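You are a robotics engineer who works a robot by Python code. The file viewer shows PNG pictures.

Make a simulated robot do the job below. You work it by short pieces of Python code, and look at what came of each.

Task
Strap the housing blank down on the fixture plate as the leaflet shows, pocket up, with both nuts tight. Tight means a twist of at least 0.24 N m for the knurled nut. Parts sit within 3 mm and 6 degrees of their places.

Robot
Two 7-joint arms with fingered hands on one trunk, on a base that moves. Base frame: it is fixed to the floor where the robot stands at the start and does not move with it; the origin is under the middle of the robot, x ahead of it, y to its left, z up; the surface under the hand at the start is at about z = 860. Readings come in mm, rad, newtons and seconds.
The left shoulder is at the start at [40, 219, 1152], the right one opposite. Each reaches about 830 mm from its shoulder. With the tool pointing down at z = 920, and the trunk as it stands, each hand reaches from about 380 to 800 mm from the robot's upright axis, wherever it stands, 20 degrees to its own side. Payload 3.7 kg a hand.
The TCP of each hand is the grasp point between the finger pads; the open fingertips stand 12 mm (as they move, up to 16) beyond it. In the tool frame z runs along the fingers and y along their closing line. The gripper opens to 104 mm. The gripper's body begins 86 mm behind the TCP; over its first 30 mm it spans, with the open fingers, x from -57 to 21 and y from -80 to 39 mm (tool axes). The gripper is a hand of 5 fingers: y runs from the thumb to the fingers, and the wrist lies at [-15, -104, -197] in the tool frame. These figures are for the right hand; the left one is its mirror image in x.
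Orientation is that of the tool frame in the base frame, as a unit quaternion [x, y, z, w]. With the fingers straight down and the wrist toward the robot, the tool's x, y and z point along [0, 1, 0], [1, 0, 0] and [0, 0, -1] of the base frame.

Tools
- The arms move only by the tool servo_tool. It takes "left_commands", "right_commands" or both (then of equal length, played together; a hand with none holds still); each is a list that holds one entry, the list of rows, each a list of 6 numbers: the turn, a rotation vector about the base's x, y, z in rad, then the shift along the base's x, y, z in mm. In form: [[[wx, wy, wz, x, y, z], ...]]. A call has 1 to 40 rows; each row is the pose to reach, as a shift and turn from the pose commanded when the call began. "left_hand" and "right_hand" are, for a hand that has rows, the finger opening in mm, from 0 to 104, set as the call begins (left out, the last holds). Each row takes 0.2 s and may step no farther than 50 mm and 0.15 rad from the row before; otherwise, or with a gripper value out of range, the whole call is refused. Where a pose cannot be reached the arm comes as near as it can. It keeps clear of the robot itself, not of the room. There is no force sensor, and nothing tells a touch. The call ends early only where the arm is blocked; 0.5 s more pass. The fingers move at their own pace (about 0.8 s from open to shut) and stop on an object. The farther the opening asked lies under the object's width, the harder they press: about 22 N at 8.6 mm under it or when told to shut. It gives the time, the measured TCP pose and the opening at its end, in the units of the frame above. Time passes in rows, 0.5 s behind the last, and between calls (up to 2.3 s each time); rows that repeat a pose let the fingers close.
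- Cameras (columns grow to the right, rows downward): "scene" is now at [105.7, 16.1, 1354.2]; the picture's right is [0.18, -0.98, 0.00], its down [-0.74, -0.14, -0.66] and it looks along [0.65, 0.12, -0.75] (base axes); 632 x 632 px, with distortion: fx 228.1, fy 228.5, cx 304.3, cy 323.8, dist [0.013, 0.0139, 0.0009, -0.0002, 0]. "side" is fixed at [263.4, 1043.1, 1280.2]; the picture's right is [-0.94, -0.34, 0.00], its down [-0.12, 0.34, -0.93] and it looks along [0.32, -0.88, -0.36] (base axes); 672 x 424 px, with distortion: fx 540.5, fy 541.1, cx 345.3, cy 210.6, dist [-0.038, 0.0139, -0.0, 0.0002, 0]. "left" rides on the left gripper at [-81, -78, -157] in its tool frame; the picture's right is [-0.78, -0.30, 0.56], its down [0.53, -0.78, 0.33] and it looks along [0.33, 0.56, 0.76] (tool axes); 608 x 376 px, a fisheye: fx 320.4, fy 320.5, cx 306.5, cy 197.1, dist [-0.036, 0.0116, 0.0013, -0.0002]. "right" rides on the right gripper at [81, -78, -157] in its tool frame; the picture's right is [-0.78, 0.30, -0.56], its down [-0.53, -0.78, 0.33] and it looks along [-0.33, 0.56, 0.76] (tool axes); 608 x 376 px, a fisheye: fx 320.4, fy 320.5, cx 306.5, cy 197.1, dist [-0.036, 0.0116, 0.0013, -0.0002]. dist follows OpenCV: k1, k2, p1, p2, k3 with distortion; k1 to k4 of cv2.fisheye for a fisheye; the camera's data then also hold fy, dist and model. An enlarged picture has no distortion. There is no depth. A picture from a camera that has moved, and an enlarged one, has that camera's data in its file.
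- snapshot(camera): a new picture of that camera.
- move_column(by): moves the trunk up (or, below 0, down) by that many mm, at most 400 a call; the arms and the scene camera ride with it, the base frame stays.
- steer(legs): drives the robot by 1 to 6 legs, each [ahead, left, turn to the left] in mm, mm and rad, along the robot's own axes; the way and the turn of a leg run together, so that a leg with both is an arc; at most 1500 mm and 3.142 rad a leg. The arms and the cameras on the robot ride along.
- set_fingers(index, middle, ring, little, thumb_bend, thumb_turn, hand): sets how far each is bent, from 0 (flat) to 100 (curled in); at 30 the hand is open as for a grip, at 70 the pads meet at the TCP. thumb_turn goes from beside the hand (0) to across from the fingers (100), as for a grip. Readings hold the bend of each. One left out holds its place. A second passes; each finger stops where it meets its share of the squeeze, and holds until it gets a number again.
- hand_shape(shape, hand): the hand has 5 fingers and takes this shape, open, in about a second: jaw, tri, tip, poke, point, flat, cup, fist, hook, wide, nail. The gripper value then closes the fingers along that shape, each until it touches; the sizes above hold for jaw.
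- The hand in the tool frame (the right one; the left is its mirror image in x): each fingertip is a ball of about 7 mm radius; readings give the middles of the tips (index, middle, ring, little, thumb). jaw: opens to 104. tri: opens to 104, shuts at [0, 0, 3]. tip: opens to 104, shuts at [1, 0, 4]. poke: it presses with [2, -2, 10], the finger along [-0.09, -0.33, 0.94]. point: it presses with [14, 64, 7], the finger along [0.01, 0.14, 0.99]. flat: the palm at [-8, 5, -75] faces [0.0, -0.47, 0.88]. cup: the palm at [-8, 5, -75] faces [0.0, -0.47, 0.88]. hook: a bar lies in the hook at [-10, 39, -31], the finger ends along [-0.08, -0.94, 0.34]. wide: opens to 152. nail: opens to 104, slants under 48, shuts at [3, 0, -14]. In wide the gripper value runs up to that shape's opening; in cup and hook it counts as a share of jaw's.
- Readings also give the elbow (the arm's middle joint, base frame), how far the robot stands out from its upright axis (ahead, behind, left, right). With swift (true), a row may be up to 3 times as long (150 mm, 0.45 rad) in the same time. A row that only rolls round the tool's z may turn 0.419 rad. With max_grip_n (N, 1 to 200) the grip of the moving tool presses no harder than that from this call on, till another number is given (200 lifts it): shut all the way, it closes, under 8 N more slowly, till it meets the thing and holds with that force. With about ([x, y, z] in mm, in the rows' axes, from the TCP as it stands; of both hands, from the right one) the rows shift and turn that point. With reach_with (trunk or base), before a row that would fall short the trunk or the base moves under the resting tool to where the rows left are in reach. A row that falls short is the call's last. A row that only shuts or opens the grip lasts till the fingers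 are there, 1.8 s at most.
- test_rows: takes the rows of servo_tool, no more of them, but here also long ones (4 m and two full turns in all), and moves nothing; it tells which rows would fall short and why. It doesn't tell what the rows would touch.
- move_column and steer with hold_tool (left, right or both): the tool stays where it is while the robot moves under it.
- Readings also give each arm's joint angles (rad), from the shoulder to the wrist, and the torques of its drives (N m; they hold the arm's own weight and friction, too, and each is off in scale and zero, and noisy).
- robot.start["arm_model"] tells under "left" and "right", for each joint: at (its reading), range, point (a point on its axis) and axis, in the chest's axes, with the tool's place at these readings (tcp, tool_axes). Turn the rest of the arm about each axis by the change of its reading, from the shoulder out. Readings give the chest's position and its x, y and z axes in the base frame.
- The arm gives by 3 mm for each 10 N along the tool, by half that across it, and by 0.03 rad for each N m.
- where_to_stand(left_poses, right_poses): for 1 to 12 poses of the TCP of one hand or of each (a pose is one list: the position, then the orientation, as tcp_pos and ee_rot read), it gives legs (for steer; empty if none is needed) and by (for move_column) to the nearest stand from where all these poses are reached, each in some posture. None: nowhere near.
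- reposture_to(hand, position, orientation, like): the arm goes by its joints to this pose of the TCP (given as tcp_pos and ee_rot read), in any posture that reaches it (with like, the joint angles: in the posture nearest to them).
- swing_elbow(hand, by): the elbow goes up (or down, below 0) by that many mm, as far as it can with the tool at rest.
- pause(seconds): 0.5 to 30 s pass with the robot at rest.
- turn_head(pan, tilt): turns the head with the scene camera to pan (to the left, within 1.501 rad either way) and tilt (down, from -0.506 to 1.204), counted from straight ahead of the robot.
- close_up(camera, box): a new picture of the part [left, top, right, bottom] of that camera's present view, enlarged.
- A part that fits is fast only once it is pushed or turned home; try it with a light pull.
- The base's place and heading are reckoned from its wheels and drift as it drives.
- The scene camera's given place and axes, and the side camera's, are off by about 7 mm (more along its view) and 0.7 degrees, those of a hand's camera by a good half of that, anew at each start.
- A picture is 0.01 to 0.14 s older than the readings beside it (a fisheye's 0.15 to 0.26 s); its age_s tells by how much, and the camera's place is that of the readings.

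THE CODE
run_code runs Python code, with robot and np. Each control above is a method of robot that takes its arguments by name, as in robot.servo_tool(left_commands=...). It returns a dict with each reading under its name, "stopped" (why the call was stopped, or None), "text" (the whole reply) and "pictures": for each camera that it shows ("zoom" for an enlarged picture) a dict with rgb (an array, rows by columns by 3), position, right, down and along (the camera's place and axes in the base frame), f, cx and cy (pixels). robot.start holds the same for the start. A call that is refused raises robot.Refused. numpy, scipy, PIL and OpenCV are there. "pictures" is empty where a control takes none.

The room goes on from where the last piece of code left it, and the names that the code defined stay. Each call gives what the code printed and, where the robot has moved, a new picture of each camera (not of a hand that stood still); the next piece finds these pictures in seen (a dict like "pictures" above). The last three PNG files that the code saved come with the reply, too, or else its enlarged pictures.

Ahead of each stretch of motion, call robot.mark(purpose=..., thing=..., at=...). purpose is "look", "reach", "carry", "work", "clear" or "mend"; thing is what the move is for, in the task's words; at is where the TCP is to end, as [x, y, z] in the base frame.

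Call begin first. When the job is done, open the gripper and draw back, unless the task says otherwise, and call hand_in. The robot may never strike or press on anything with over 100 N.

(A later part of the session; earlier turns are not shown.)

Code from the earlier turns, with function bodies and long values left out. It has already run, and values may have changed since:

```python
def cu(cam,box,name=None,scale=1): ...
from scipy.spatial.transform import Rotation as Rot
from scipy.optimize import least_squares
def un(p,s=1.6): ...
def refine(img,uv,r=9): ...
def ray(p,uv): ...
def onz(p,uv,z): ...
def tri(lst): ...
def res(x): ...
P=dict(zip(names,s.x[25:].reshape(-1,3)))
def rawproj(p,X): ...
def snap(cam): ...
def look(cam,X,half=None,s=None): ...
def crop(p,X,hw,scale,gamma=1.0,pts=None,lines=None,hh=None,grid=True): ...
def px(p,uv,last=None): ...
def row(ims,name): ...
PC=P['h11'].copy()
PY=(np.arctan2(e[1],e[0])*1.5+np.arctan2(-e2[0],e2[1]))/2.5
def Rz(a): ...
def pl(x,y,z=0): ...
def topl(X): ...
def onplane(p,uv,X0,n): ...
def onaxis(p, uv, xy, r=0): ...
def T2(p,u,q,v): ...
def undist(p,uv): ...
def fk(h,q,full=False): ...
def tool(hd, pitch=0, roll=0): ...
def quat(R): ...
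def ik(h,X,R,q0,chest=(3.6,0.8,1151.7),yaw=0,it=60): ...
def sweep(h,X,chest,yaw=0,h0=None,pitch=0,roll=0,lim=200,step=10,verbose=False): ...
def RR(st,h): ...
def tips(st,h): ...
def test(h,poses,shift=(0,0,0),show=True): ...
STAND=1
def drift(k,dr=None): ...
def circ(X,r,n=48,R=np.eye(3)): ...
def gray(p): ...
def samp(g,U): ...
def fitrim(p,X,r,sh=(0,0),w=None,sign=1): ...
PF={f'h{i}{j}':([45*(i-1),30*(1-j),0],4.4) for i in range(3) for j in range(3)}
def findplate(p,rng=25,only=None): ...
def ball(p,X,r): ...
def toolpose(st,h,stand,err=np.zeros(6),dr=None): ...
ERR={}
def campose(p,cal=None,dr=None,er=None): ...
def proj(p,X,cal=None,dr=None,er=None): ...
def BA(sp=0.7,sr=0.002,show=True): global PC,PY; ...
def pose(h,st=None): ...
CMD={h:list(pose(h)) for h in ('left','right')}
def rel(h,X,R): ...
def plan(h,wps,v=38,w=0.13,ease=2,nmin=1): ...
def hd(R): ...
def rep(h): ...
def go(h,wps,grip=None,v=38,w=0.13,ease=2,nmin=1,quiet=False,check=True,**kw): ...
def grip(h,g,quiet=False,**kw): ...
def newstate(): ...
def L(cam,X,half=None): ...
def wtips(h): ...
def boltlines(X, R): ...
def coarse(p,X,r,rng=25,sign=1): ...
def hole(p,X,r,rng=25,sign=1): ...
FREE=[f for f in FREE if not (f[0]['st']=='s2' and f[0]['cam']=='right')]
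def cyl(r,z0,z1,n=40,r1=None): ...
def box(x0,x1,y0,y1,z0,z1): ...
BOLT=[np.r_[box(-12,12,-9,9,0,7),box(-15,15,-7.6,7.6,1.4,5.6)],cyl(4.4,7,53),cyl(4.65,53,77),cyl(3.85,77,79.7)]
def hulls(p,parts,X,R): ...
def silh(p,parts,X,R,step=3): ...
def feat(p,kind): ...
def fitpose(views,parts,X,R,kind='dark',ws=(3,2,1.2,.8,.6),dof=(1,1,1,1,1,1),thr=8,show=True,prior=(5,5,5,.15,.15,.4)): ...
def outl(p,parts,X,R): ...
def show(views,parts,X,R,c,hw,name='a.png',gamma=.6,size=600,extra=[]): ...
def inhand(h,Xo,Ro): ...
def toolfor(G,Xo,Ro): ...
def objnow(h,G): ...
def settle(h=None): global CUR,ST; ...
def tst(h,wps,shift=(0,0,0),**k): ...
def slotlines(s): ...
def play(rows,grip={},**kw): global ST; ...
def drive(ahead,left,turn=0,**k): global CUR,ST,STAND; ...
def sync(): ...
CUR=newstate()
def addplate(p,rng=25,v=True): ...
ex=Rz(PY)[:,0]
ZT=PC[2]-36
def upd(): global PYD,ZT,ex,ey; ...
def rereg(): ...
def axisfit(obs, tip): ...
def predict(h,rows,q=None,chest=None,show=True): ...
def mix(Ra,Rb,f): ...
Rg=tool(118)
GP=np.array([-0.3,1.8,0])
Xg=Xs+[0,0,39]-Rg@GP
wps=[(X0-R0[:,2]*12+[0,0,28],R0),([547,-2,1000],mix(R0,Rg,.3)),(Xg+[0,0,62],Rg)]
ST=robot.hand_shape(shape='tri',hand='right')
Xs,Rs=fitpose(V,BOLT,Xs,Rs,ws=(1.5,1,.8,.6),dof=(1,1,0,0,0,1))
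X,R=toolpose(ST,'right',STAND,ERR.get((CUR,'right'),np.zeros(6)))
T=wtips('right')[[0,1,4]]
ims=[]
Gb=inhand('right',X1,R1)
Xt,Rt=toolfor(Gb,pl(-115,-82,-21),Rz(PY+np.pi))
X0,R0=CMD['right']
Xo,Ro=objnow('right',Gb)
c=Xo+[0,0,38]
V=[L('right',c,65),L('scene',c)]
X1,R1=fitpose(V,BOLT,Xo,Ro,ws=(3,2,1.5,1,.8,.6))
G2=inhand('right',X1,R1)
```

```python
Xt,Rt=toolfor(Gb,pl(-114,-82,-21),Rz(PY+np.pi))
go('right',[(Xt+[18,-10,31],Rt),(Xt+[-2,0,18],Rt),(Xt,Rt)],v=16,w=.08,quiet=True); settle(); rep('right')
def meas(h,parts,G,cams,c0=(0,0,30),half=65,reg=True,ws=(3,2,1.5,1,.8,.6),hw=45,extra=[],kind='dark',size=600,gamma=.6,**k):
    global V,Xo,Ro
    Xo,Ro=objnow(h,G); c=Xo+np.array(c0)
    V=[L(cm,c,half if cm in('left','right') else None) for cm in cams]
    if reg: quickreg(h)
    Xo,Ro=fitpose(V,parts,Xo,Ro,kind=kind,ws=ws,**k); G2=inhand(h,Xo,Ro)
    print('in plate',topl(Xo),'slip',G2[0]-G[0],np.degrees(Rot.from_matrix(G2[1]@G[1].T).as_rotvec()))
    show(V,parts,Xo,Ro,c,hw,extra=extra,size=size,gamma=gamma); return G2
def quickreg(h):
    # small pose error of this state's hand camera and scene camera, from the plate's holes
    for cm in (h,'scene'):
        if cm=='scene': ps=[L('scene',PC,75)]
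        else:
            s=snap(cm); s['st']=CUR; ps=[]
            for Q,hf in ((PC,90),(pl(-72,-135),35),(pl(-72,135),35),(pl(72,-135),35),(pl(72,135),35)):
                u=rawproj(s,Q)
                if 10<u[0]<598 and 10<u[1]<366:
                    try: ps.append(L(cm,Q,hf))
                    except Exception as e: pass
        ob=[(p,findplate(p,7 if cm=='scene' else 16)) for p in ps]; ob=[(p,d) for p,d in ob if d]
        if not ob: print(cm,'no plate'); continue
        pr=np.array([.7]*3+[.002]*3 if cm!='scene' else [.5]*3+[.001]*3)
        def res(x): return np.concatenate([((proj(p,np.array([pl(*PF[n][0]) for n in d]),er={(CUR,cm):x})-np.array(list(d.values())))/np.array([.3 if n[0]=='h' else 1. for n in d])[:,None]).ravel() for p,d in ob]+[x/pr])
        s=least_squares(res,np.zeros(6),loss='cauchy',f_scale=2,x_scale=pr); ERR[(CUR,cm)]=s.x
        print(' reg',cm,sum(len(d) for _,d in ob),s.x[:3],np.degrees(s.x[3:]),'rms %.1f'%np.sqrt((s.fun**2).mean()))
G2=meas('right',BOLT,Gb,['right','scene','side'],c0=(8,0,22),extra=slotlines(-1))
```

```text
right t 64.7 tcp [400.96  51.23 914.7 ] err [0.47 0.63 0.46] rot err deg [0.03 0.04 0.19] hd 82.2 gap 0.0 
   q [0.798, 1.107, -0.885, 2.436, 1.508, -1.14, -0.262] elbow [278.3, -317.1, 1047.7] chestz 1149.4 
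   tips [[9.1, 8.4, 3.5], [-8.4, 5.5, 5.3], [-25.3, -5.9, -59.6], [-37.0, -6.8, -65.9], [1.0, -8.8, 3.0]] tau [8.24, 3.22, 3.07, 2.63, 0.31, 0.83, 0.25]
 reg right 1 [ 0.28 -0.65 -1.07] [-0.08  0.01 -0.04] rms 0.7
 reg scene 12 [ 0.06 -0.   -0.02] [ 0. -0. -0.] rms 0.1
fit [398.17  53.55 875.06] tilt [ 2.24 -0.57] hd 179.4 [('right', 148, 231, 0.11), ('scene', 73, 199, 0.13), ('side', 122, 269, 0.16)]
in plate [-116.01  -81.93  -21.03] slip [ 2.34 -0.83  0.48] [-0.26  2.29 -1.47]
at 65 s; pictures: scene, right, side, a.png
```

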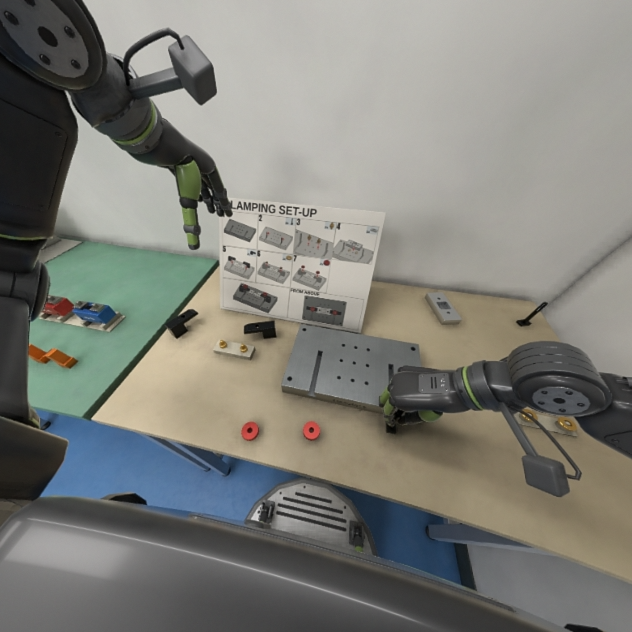

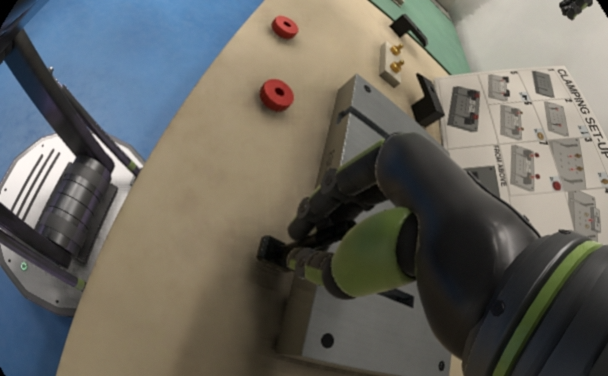

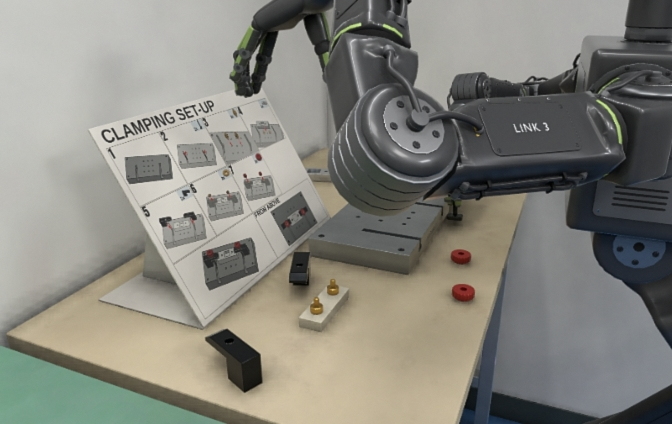

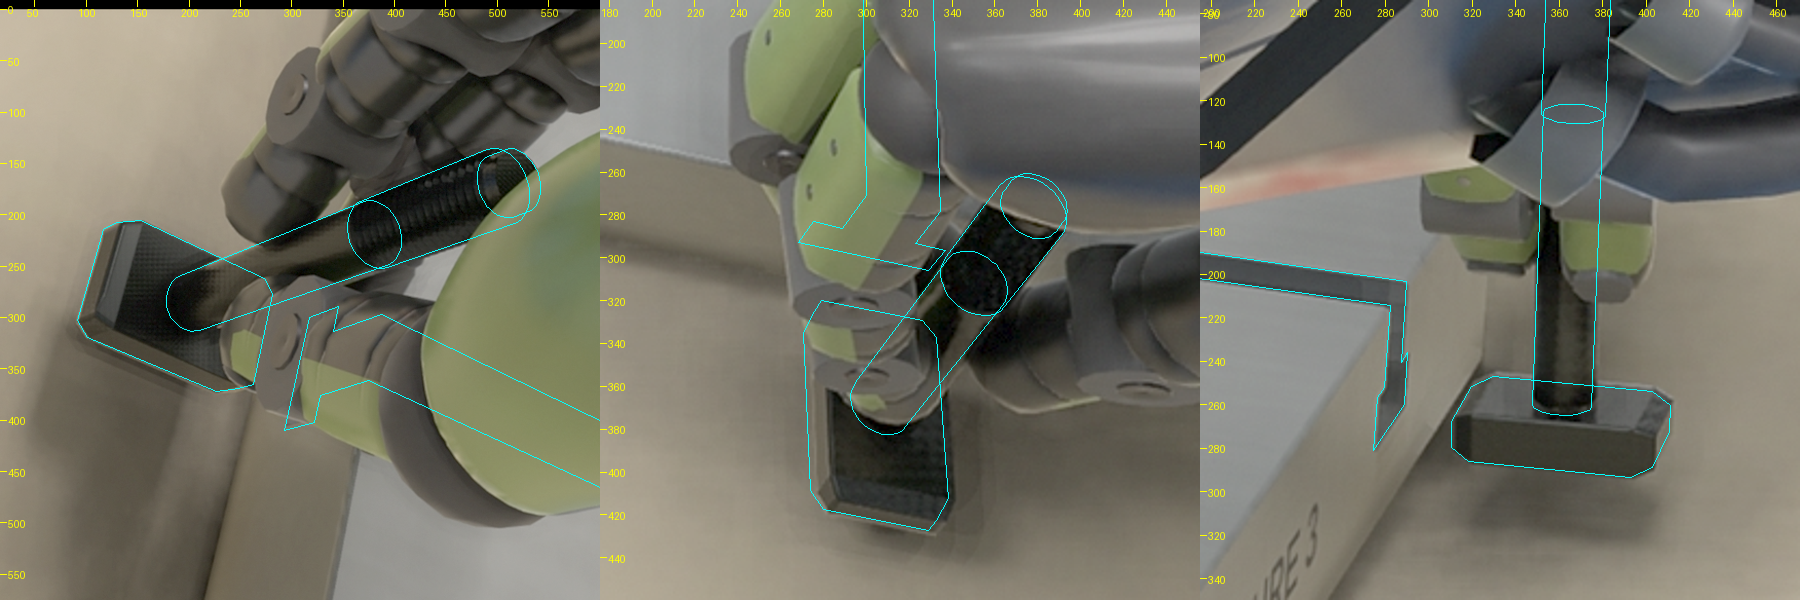

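```python
def objpath(h,G,targets,comp=1.0):
    X,R=pose(h); eX=(X-CMD[h][0])*comp; eR=Rot.from_rotvec(Rot.from_matrix(R@CMD[h][1].T).as_rotvec()*comp).as_matrix(); out=[]
    for Xo_,Ro_ in targets:
        Xt_,Rt_=toolfor(G,Xo_,Ro_); out.append((Xt_-eX,eR.T@Rt_))
    return out
Gb=G2; Rsl=Rz(PY+np.pi)
go('right',objpath('right',Gb,[(pl(-108,-82,-21),Rsl),(pl(-88,-82,-21),Rsl)],.7),v=5,w=.03,ease=1,quiet=True); settle(); rep('right')
G2=meas('right',BOLT,Gb,['right','scene','side'],c0=(0,0,22),extra=slotlines(-1),ws=(1.5,1,.8,.6))
```

```text
right t 67.1 tcp [426.96  51.21 916.3 ] err [-0.05  1.28  1.8 ] rot err deg [-0.   -0.08 -0.14] hd 80.2 gap 0.0 
   q [0.826, 1.066, -0.887, 2.386, 1.461, -1.157, -0.251] elbow [286.9, -311.3, 1046.3] chestz 1149.4 
   tips [[9.1, 8.4, 3.5], [-8.4, 5.5, 5.3], [-25.3, -5.9, -59.6], [-37.0, -6.8, -65.9], [1.0, -8.8, 3.0]] tau [9.25, 3.21, 3.67, 2.32, -0.03, 0.93, 0.21]
 reg right 3 [-0.06 -0.14 -1.18] [-0.15 -0.01  0.07] rms 0.7
 reg scene 12 [ 0.03  0.01 -0.03] [ 0.  0. -0.] rms 0.1
fit [425.07  53.01 876.24] tilt [0.52 1.45] hd 176.0 [('right', 75, 229, 0.12), ('scene', 77, 195, 0.11), ('side', 67, 266, 0.19)]
in plate [-89.11 -81.36 -19.85] slip [ 0.77 -0.29  0.28] [1.57 0.33 1.33]
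at 67 s; pictures: scene, right, side, a.png
```

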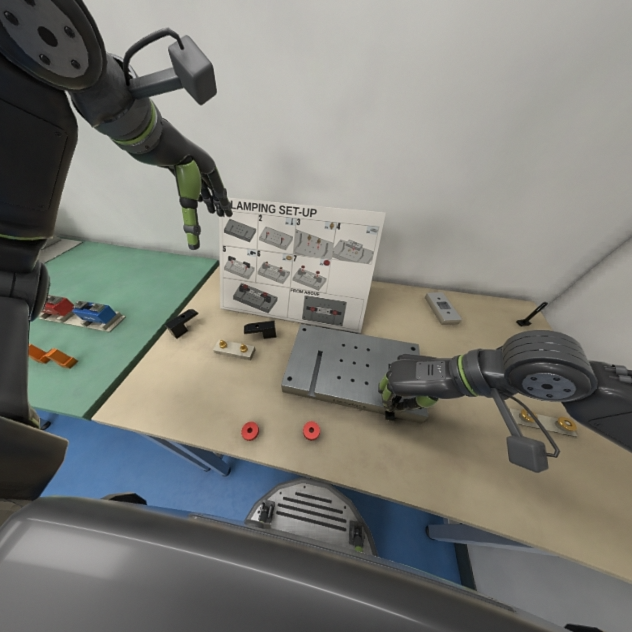

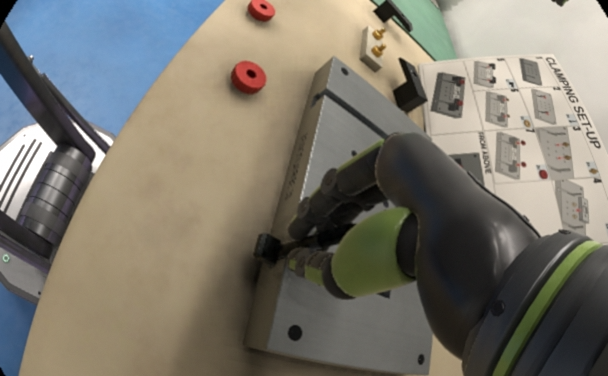

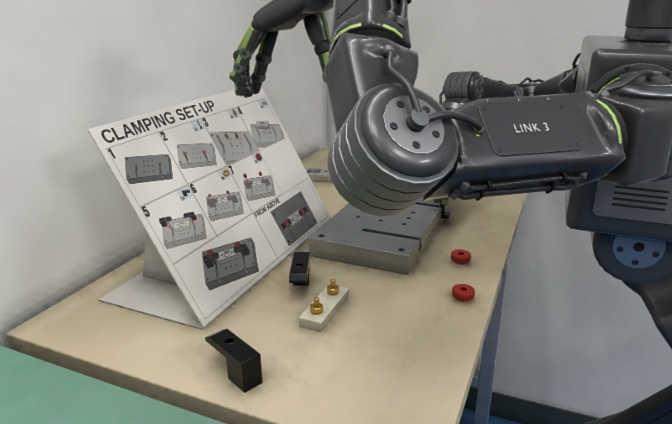

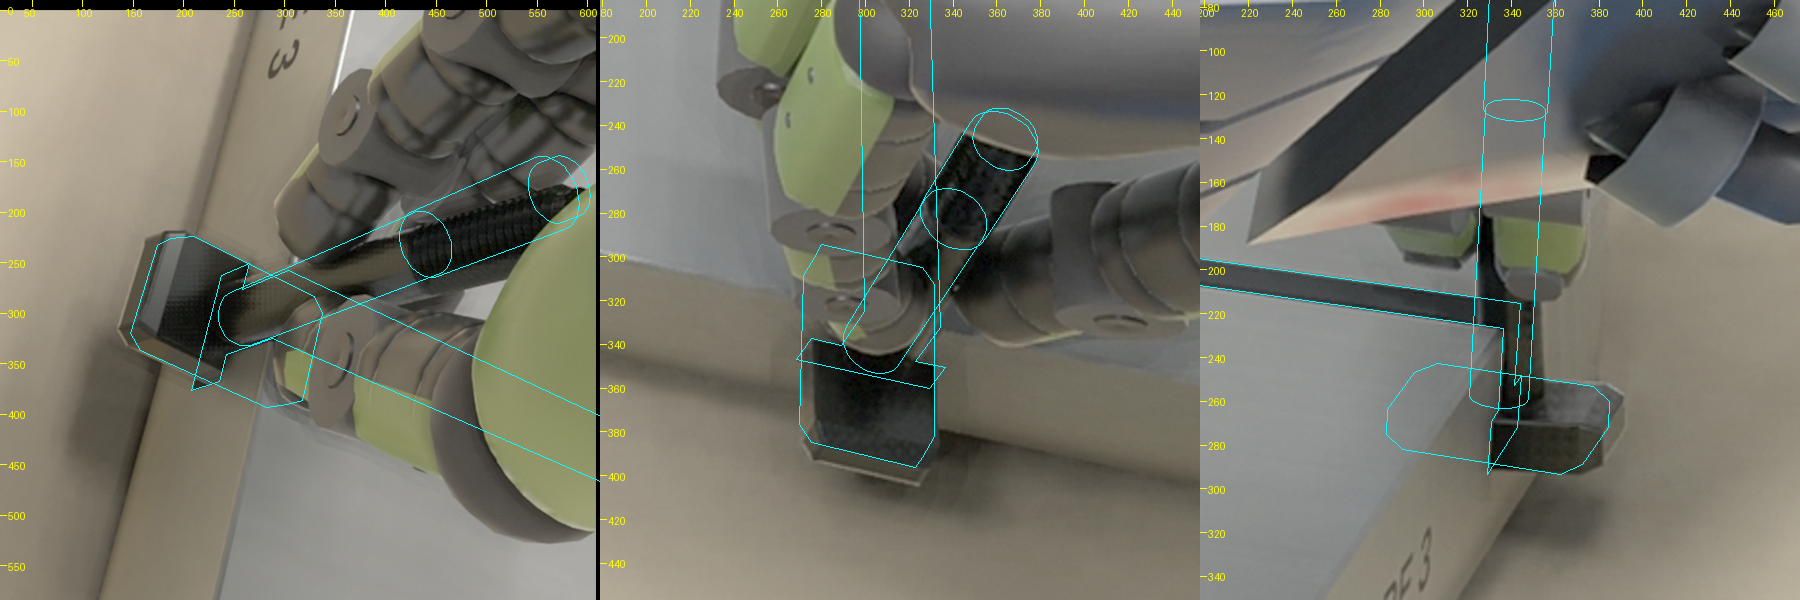

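```python
def hidemask(Xo_,Ro_):
    def m(U,Q):
        W=(Xo_+Q@Ro_.T-PC)@Rz(PY); return ~((W[:,0]>-92)&(W[:,2]<1))
    return m
for p in V: p['mask']=hidemask(Xo-ex*2,Ro)
X1,R1=fitpose(V,BOLT,Xo-ex*2.3,Rot.from_rotvec([0,.05,0]).as_matrix()@Rsl,ws=(2,1.5,1,.8,.6)); print(topl(X1)); G2=inhand('right',X1,R1); print(G2[0]-Gb[0],np.degrees(Rot.from_matrix(G2[1]@Gb[1].T).as_rotvec()))
show(V,BOLT,X1,R1,X1+[0,0,15],32,extra=slotlines(-1))
```

```text
fit [422.38  53.35 875.86] tilt [ 5.5  -0.44] hd 177.2 [('right', 123, 224, 0.13), ('scene', 89, 210, 0.1), ('side', 84, 268, 0.13)]
[-91.82 -81.13 -20.22]
[ 3.5  -0.42  0.56] [0.53 5.61 0.3 ]
at 67 s; pictures: a.png
```

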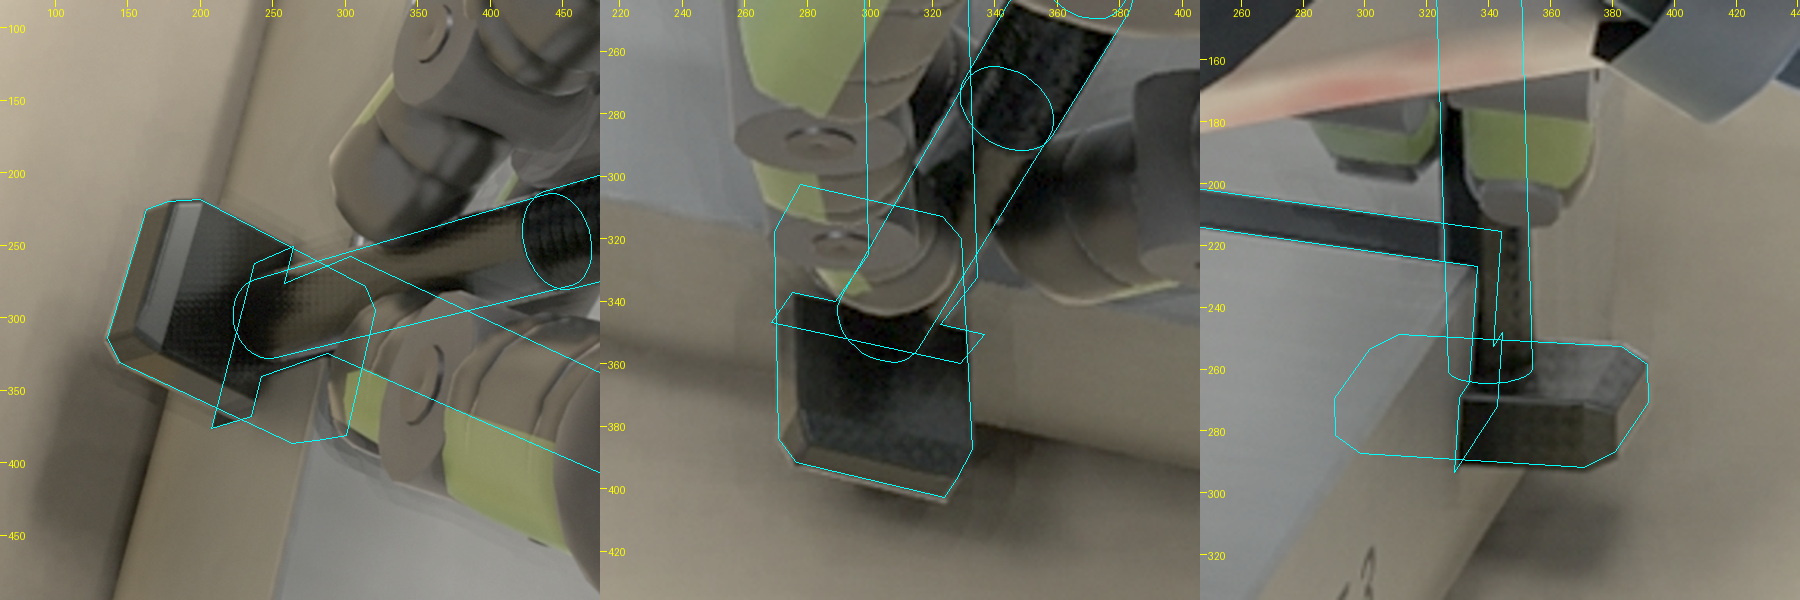

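```python
Gb=G2
go('right',objpath('right',Gb,[(pl(-91,-81.8,-21.1),Rsl),(pl(-80,-82,-21.1),Rsl),(pl(-60,-82,-21.1),Rsl)],1),v=5,w=.03,ease=1,quiet=True); settle(); rep('right')
def measbolt(cams=('right','scene','side'),s=-1,tilt0=0.03):
    global V,Xo,Ro,G2
    Xo,Ro=objnow('right',Gb); c=Xo+[0,0,38]; V=[L(cm,c,65 if cm=='right' else None) for cm in cams]; quickreg('right')
    for p in V: p['mask']=hidemask(Xo,Ro)
    X1,R1=fitpose(V,BOLT,Xo,Ro,ws=(3,2,1.5,1,.8,.6),prior=(3,1,.5,.1,.1,.02)); G2=inhand('right',X1,R1); print('plate',topl(X1),'top',topl(X1+R1[:,2]*79.7),'slip',G2[0]-Gb[0],np.degrees(Rot.from_matrix(G2[1]@Gb[1].T).as_rotvec()))
    show(V,BOLT,X1,R1,c,45,extra=slotlines(s))
measbolt()
```

```text
right t 70.0 tcp [454.35  48.49 914.7 ] err [-0.52  0.42  0.81] rot err deg [-0.05  0.05 -0.22] hd 80.7 gap 0.0 
   q [0.829, 1.049, -0.885, 2.346, 1.398, -1.134, -0.314] elbow [295.6, -306.2, 1043.6] chestz 1149.4 
   tips [[9.1, 8.4, 3.5], [-8.4, 5.5, 5.3], [-25.3, -5.9, -59.6], [-37.0, -6.8, -65.9], [1.0, -8.8, 3.0]] tau [8.82, 3.05, 3.49, 2.57, 0.13, 0.86, 0.22]
 reg right 4 [ 0.19 -1.52 -1.46] [0.02 0.01 0.  ] rms 0.8
 reg scene 12 [ 0.05 -0.04 -0.04] [-0.  0. -0.] rms 0.1
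fit [456.22  50.92 874.65] tilt [-2.35  0.44] hd -174.8 [('right', 75, 233, 0.11), ('scene', 32, 197, 0.08), ('side', 15, 266, 0.1)]
plate [-57.9  -82.17 -21.44] top [-61.2  -81.69  58.19] slip [-2.57  1.08 -0.29] [-0.87 -2.28 -7.67]
at 70 s; pictures: scene, right, side, a.png
```

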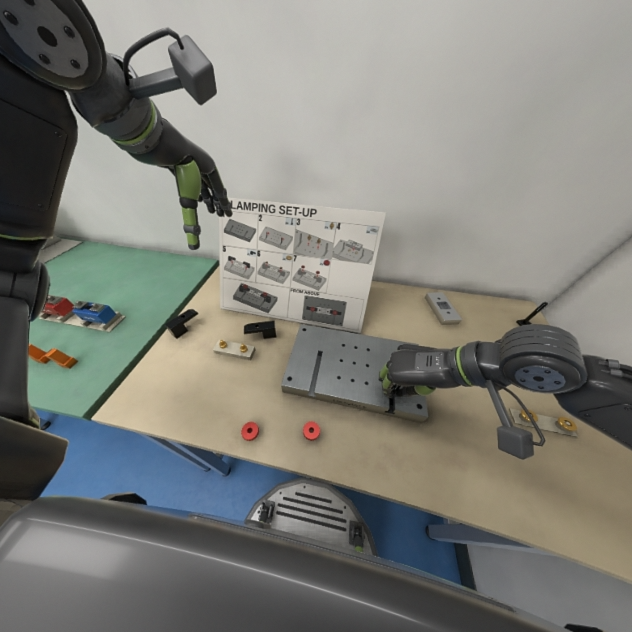

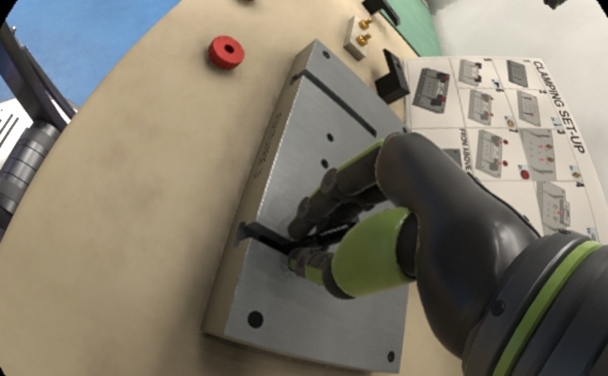

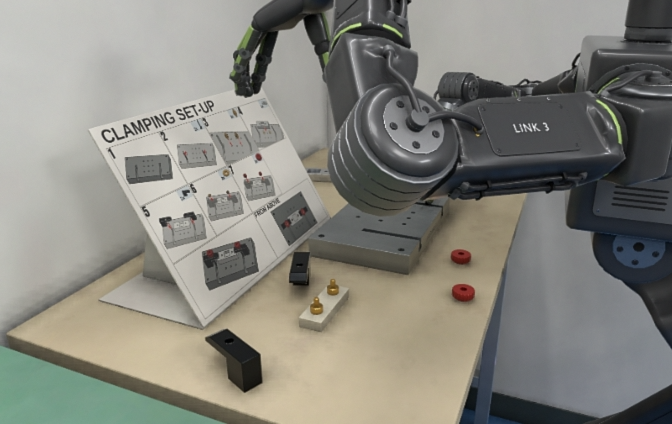

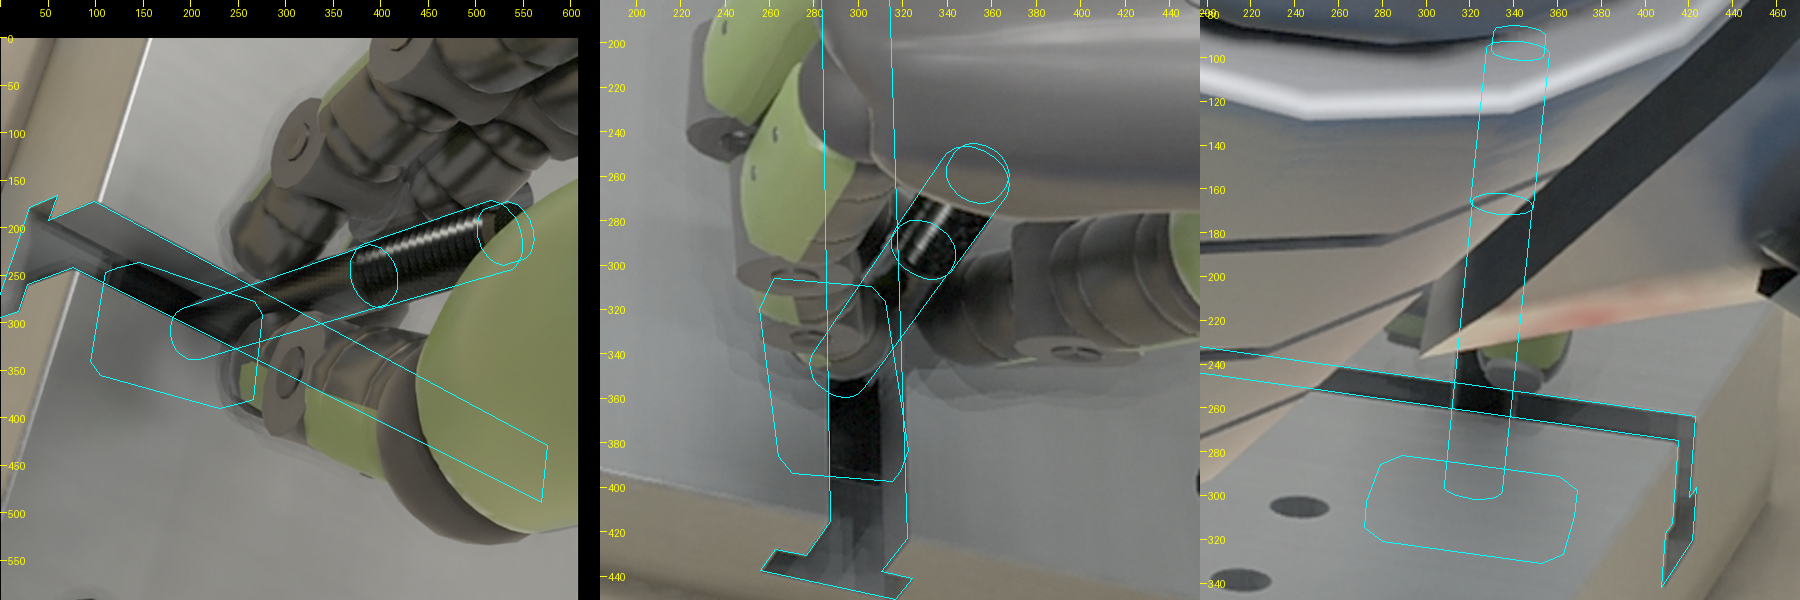

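```python
X0,R0=CMD['right']
go('right',[(X0+ex*60.5,R0)],v=8,ease=1,quiet=True); settle(); rep('right')
Gb=inhand('right',pl(1,-82,-21.3),Rsl)
measbolt()
```

```text
right t 72.6 tcp [514.05  44.84 914.6 ] err [-1.27 -0.75  0.71] rot err deg [-0.05  0.05 -0.22] hd 80.7 gap 0.0 
   q [0.895, 0.944, -0.89, 2.121, 1.457, -1.18, -0.456] elbow [318.8, -286.9, 1034.2] chestz 1149.4 
   tips [[8.9, 9.3, 3.7], [-8.4, 4.8, 3.8], [-25.3, -5.9, -59.6], [-37.0, -6.8, -65.9], [1.0, -8.8, 3.0]] tau [10.58, 2.8, 3.89, 2.77, 0.16, 0.85, 0.21]
 reg right 12 [-1.17 -0.59 -1.23] [-0.08 -0.01 -0.06] rms 0.5
 reg scene 12 [ 0.03  0.   -0.  ] [ 0. -0. -0.] rms 0.0
fit [515.19  47.86 874.23] tilt [-0.35  0.34] hd 177.5 [('right', 77, 239, 0.13), ('scene', 82, 208, 0.17), ('side', 4, 267, 0.14)]
plate [  1.14 -82.81 -21.85] top [  0.63 -82.36  57.85] slip [-0.16 -0.8   0.55] [ 0.3  -0.4   0.13]
at 73 s; pictures: scene, right, side, a.png
```

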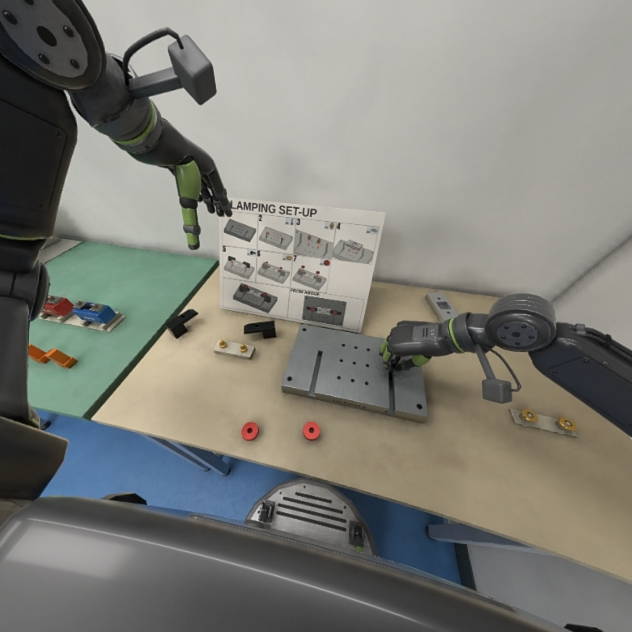

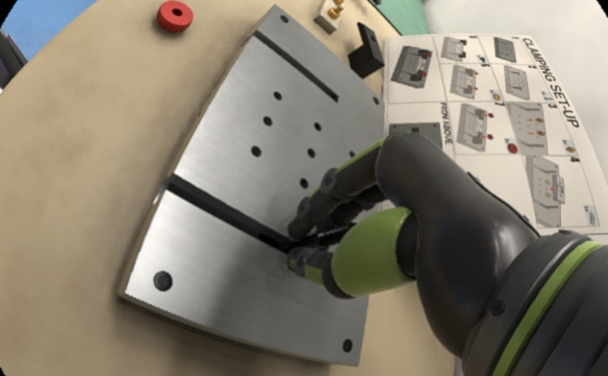

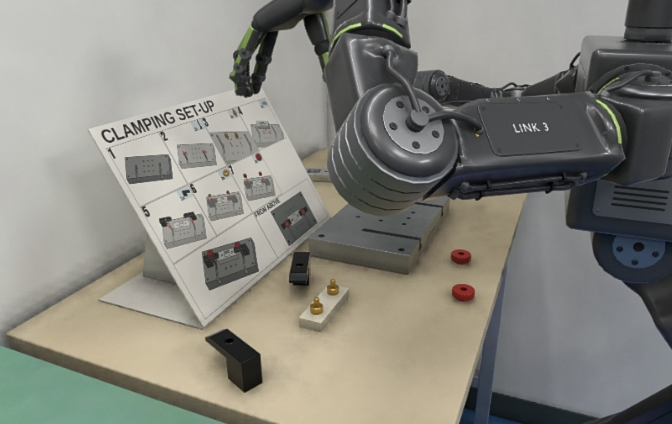

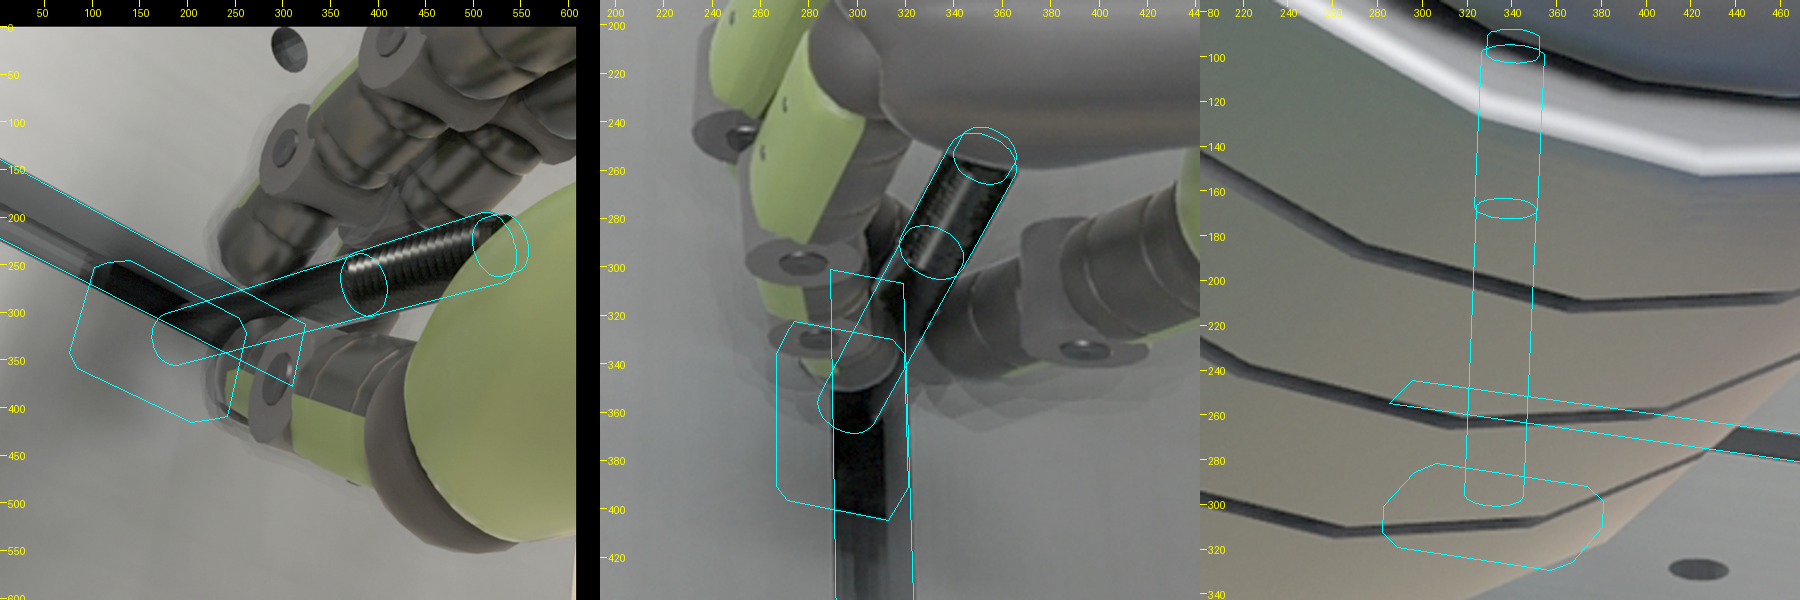

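```python
b1=np.r_[P['b1'][:2],ZT]; Rb1=Rz(np.radians(-71)); Rg=tool(-18); Xg=b1+[0,0,38]-Rg@np.array([-1.0,1.9,0])
X0,R0=CMD['right']
wps=[(X0+[0,0,62],R0),([620,-130,1005],mix(R0,Rg,.5)),(Xg+[-6,8,72],Rg),(Xg+[0,0,56],Rg)]
tst('right',wps+[(Xg,Rg)]); o=predict('right',plan('right',wps+[(Xg,Rg)]),show=False); print(min(a[1][1] for a in o),min(a[1][2] for a in o),max(a[3] for a in o))
```

```text
20 every row is in reach
-328.6615457264465 1040.4085566410786 0.15191674933479676
at 73 s; pictures: scene, side
```

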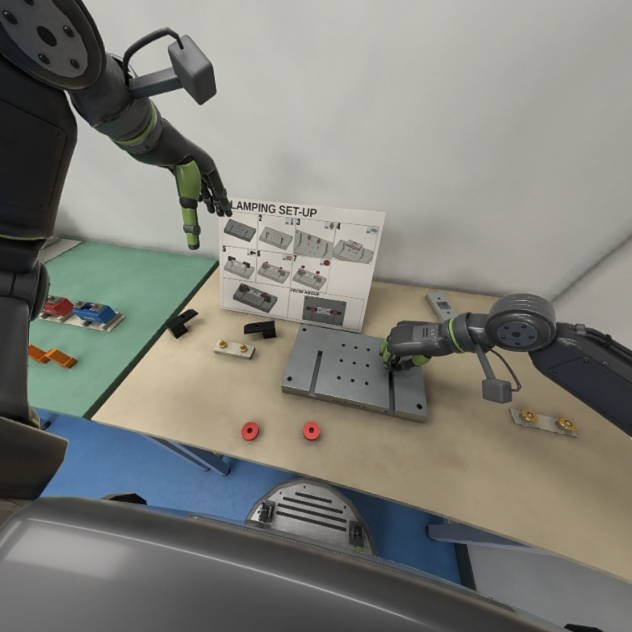

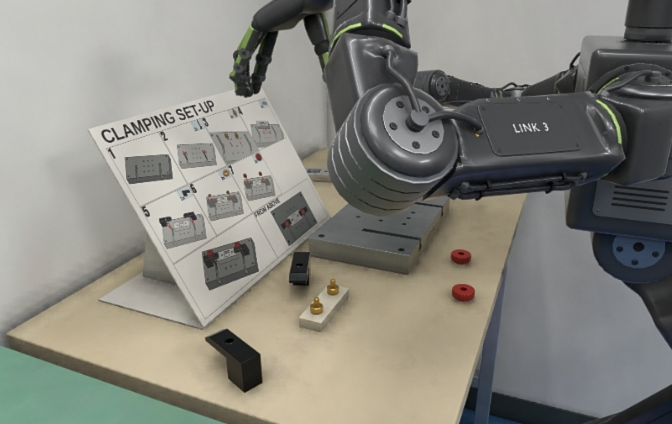

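```python
robot.mark(purpose="clear",thing="first T-bolt",at=(X0+[0,0,62]).tolist())
grip('right',26,quiet=True)
robot.mark(purpose="reach",thing="second T-bolt",at=Xg.tolist())
go('right',wps+[(Xg+[0,0,16],Rg)],v=30,quiet=True); settle(); rep('right'); print(ST['stands out'])
c=b1+[0,0,45]; V=[L('right',c,65),L('scene',c)]
K=L('right',P['kn'],50)
for n in ('kf','kn'):
    try:
        u,e,m,dr=hole(K,P[n],4.6,25); print(n,u-proj(K,P[n]),e,m,dr)
        if e<.2 and abs(dr)<.4: FREE.append((K,n,u))
    except Exception as er: print(er)
X1,R1=fitpose(V[:1],BOLT,b1,Rb1,ws=(2,1.5,1,.8,.6),dof=(1,1,1,0,0,1)); X2,R2=fitpose(V[1:],BOLT,b1,Rb1,ws=(2,1.5,1,.8,.6),dof=(1,1,0,0,0,1)); X3,R3=fitpose(V[:1],BOLT,b1,Rb1,ws=(2,1.5,1,.8,.6),dof=(1,1,0,0,0,1))
X,R=pose('right'); T=wtips('right')[[0,1,4]]
for Q in (X1,X2,X3): print('bolt in tool',R.T@(Q-X))
ims=[]
for p in V:
    o,Rc=campose(p); h=int(50*p['f']/((c-o)@Rc[:,2])); ims.append(crop(p,c,h,400/h,.6,lines=outl(p,BOLT,b1,Rb1)+[ball(p,t,7.3) for t in T]))
row(ims,'a.png')
```

```text
right t 79.8 tcp [ 755.05 -328.75  915.4 ] err [-1.91  0.84  1.32] rot err deg [-0.25 -0.04 -0.02] hd -18.0 gap 25.2 
   q [1.162, 0.86, -0.829, 0.934, 0.934, -1.108, 0.272] elbow [361.8, -270.4, 1074.6] chestz 1148.2 
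   tips [[8.5, 20.1, 3.9], [-7.9, 20.6, 3.8], [-25.6, -6.8, -55.9], [-35.8, -8.2, -61.5], [-0.3, -22.4, 3.5]] tau [14.07, 3.4, 2.81, 3.72, -0.28, 0.61, 0.19]
[696.0, 353.0, 523.0, 573.0]
kf [ 19.92 -29.82] 3.983451188800792 0.10741784053650888 1.185845679295333
kn [-13.24   7.54] 0.2135352666010449 27.54661985645166 -0.01180652016298524
fit [ 758.52 -331.07  858.91] tilt [0. 0.] hd -70.7 [('right', 205, 211, 0.12)]
fit [ 759.06 -331.74  860.08] tilt [0. 0.] hd -71.3 [('scene', 223, 255, 0.12)]
fit [ 758.19 -330.52  860.08] tilt [0. 0.] hd -70.7 [('right', 205, 211, 0.11)]
bolt in tool [-0.92  3.9  56.5 ]
bolt in tool [-1.38  4.62 55.33]
bolt in tool [-0.49  3.42 55.33]
at 80 s; pictures: scene, right, side, a.png
```

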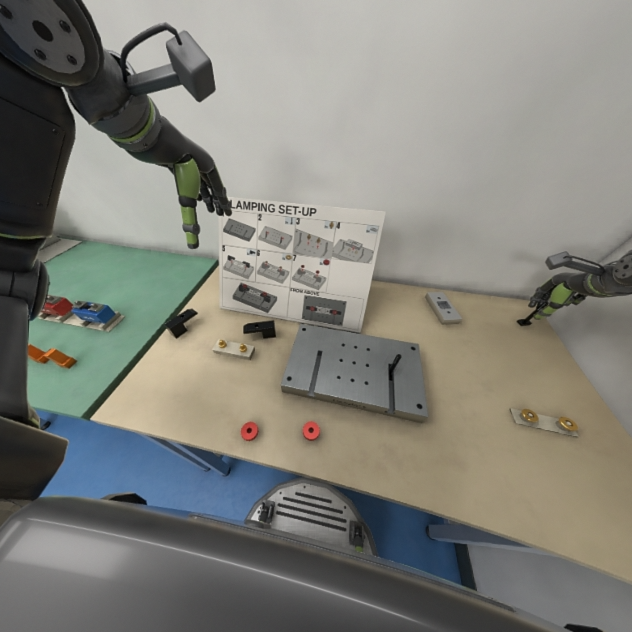

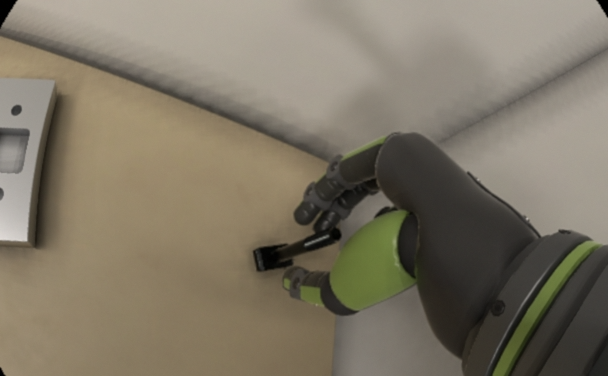

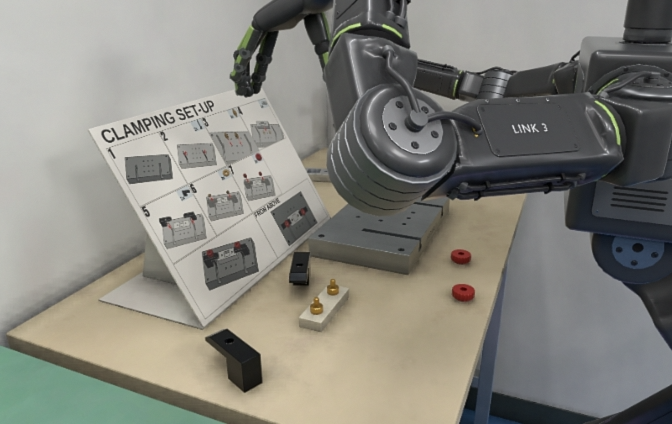

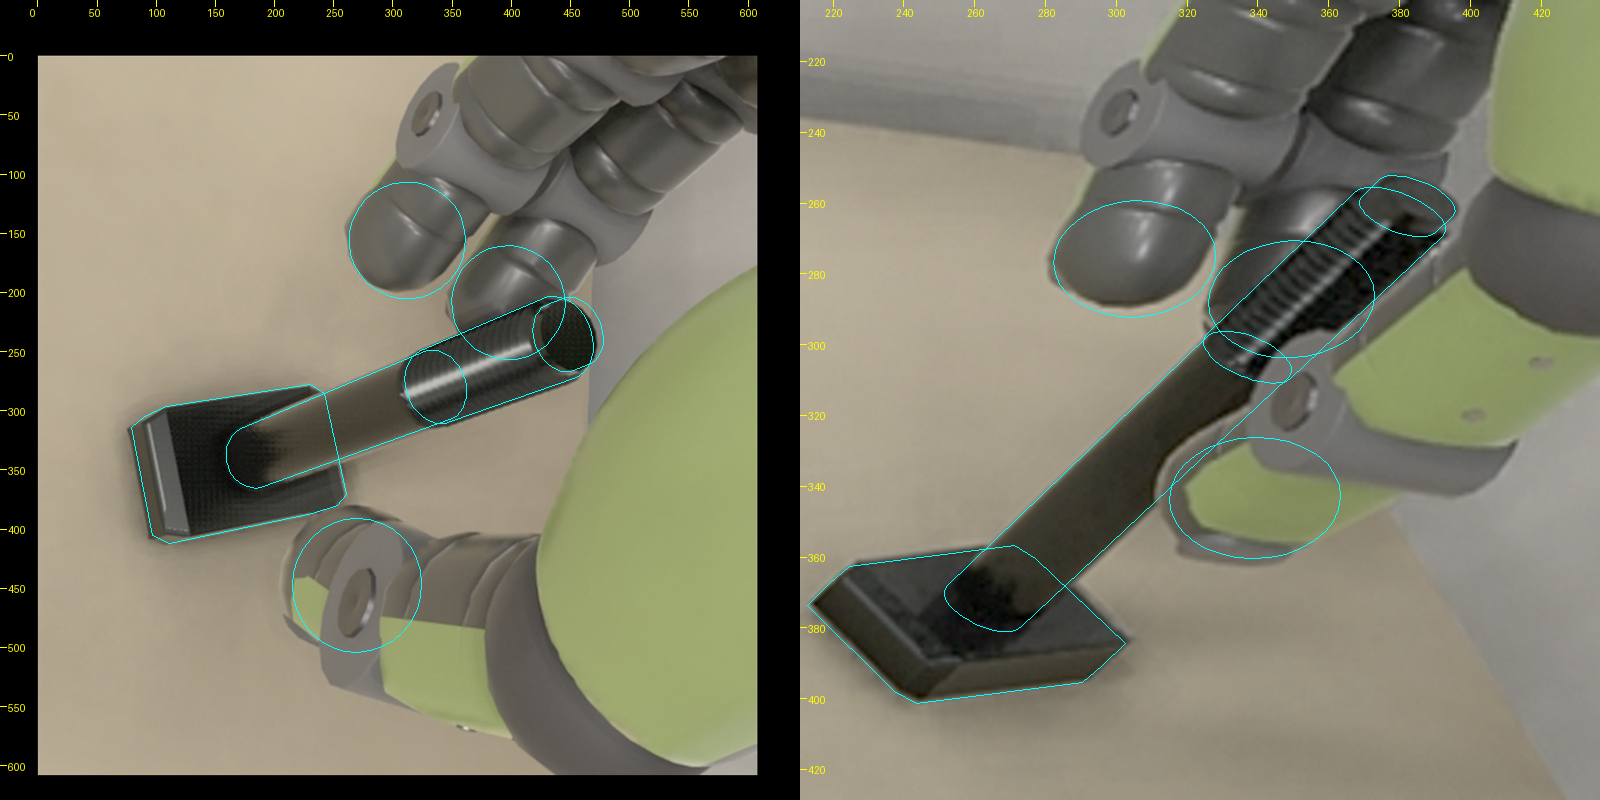

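```python
X0,R0=CMD['right']
go('right',[(X0+R0@[-.3,1.6,17.8],R0)],v=8,ease=1)
grip('right',0,max_grip_n=2.5)
go('right',[(CMD['right'][0]+[-2,2,12],None)],v=6,ease=1,quiet=True); settle(); rep('right')
X,R=pose('right'); Xo=X+R@[0,2,38]; c=Xo+[0,0,40]; V=[L('right',c,65),L('scene',c)]
X1,R1=fitpose(V,BOLT,Xo,Rb1,ws=(3,2,1.5,1,.8,.6)); Gb=inhand('right',X1,R1); print(Gb[0],Gb[1][:,2])
show(V,BOLT,X1,R1,c,50,size=700)
```

```text
right t 81.0 tcp [ 757.75 -330.35  894.9 ] err [-0.64  0.02 -1.38] rot err deg [-0.25 -0.04 -0.02] hd -18.0 gap 25.2 
   q [1.143, 0.852, -0.853, 0.901, 0.946, -1.054, 0.269] elbow [363.5, -269.0, 1068.2] chestz 1150.1 
   tips [[8.5, 20.1, 3.9], [-7.9, 20.6, 3.8], [-25.6, -6.8, -55.9], [-35.8, -8.2, -61.5], [-0.3, -22.4, 3.5]] tau [14.24, 2.74, 2.52, 3.88, -0.3, 0.73, 0.18]
right t 82.7 tcp [ 757.55 -330.15  895.1 ] err [-0.84  0.22 -1.18] rot err deg [-0.25 -0.04 -0.02] hd -18.0 gap 0.0 
   q [1.143, 0.852, -0.853, 0.901, 0.946, -1.054, 0.269] elbow [363.5, -269.0, 1068.2] chestz 1150.1 
   tips [[9.5, 6.2, 4.1], [-7.8, 6.1, 5.7], [-25.3, -7.3, -58.8], [-37.5, -7.0, -64.7], [0.7, -10.6, 3.2]] tau [14.6, 3.16, 2.56, 3.55, -0.12, 0.6, 0.19]
right t 84.4 tcp [ 756.75 -329.85  910.2 ] err [ 0.36 -1.48  1.92] rot err deg [-0.25 -0.04 -0.02] hd -18.0 gap 0.0 
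   q [1.157, 0.862, -0.85, 0.929, 0.944, -1.086, 0.279] elbow [362.6, -270.8, 1074.6] chestz 1150.1 
   tips [[9.5, 6.2, 4.1], [-7.8, 6.1, 5.7], [-25.3, -7.3, -58.8], [-37.5, -7.0, -64.7], [0.0, -11.3, 3.1]] tau [14.49, 3.34, 3.02, 4.11, -0.29, 0.75, 0.24]
fit [ 756.47 -328.34  872.19] tilt [ 0.4  -0.81] hd -77.0 [('right', 136, 221, 0.09), ('scene', 169, 267, 0.11)]
[ 1.5  -0.81 38.  ] [-0.02  0.01 -1.  ]
at 84 s; pictures: scene, right, side, a.png
```

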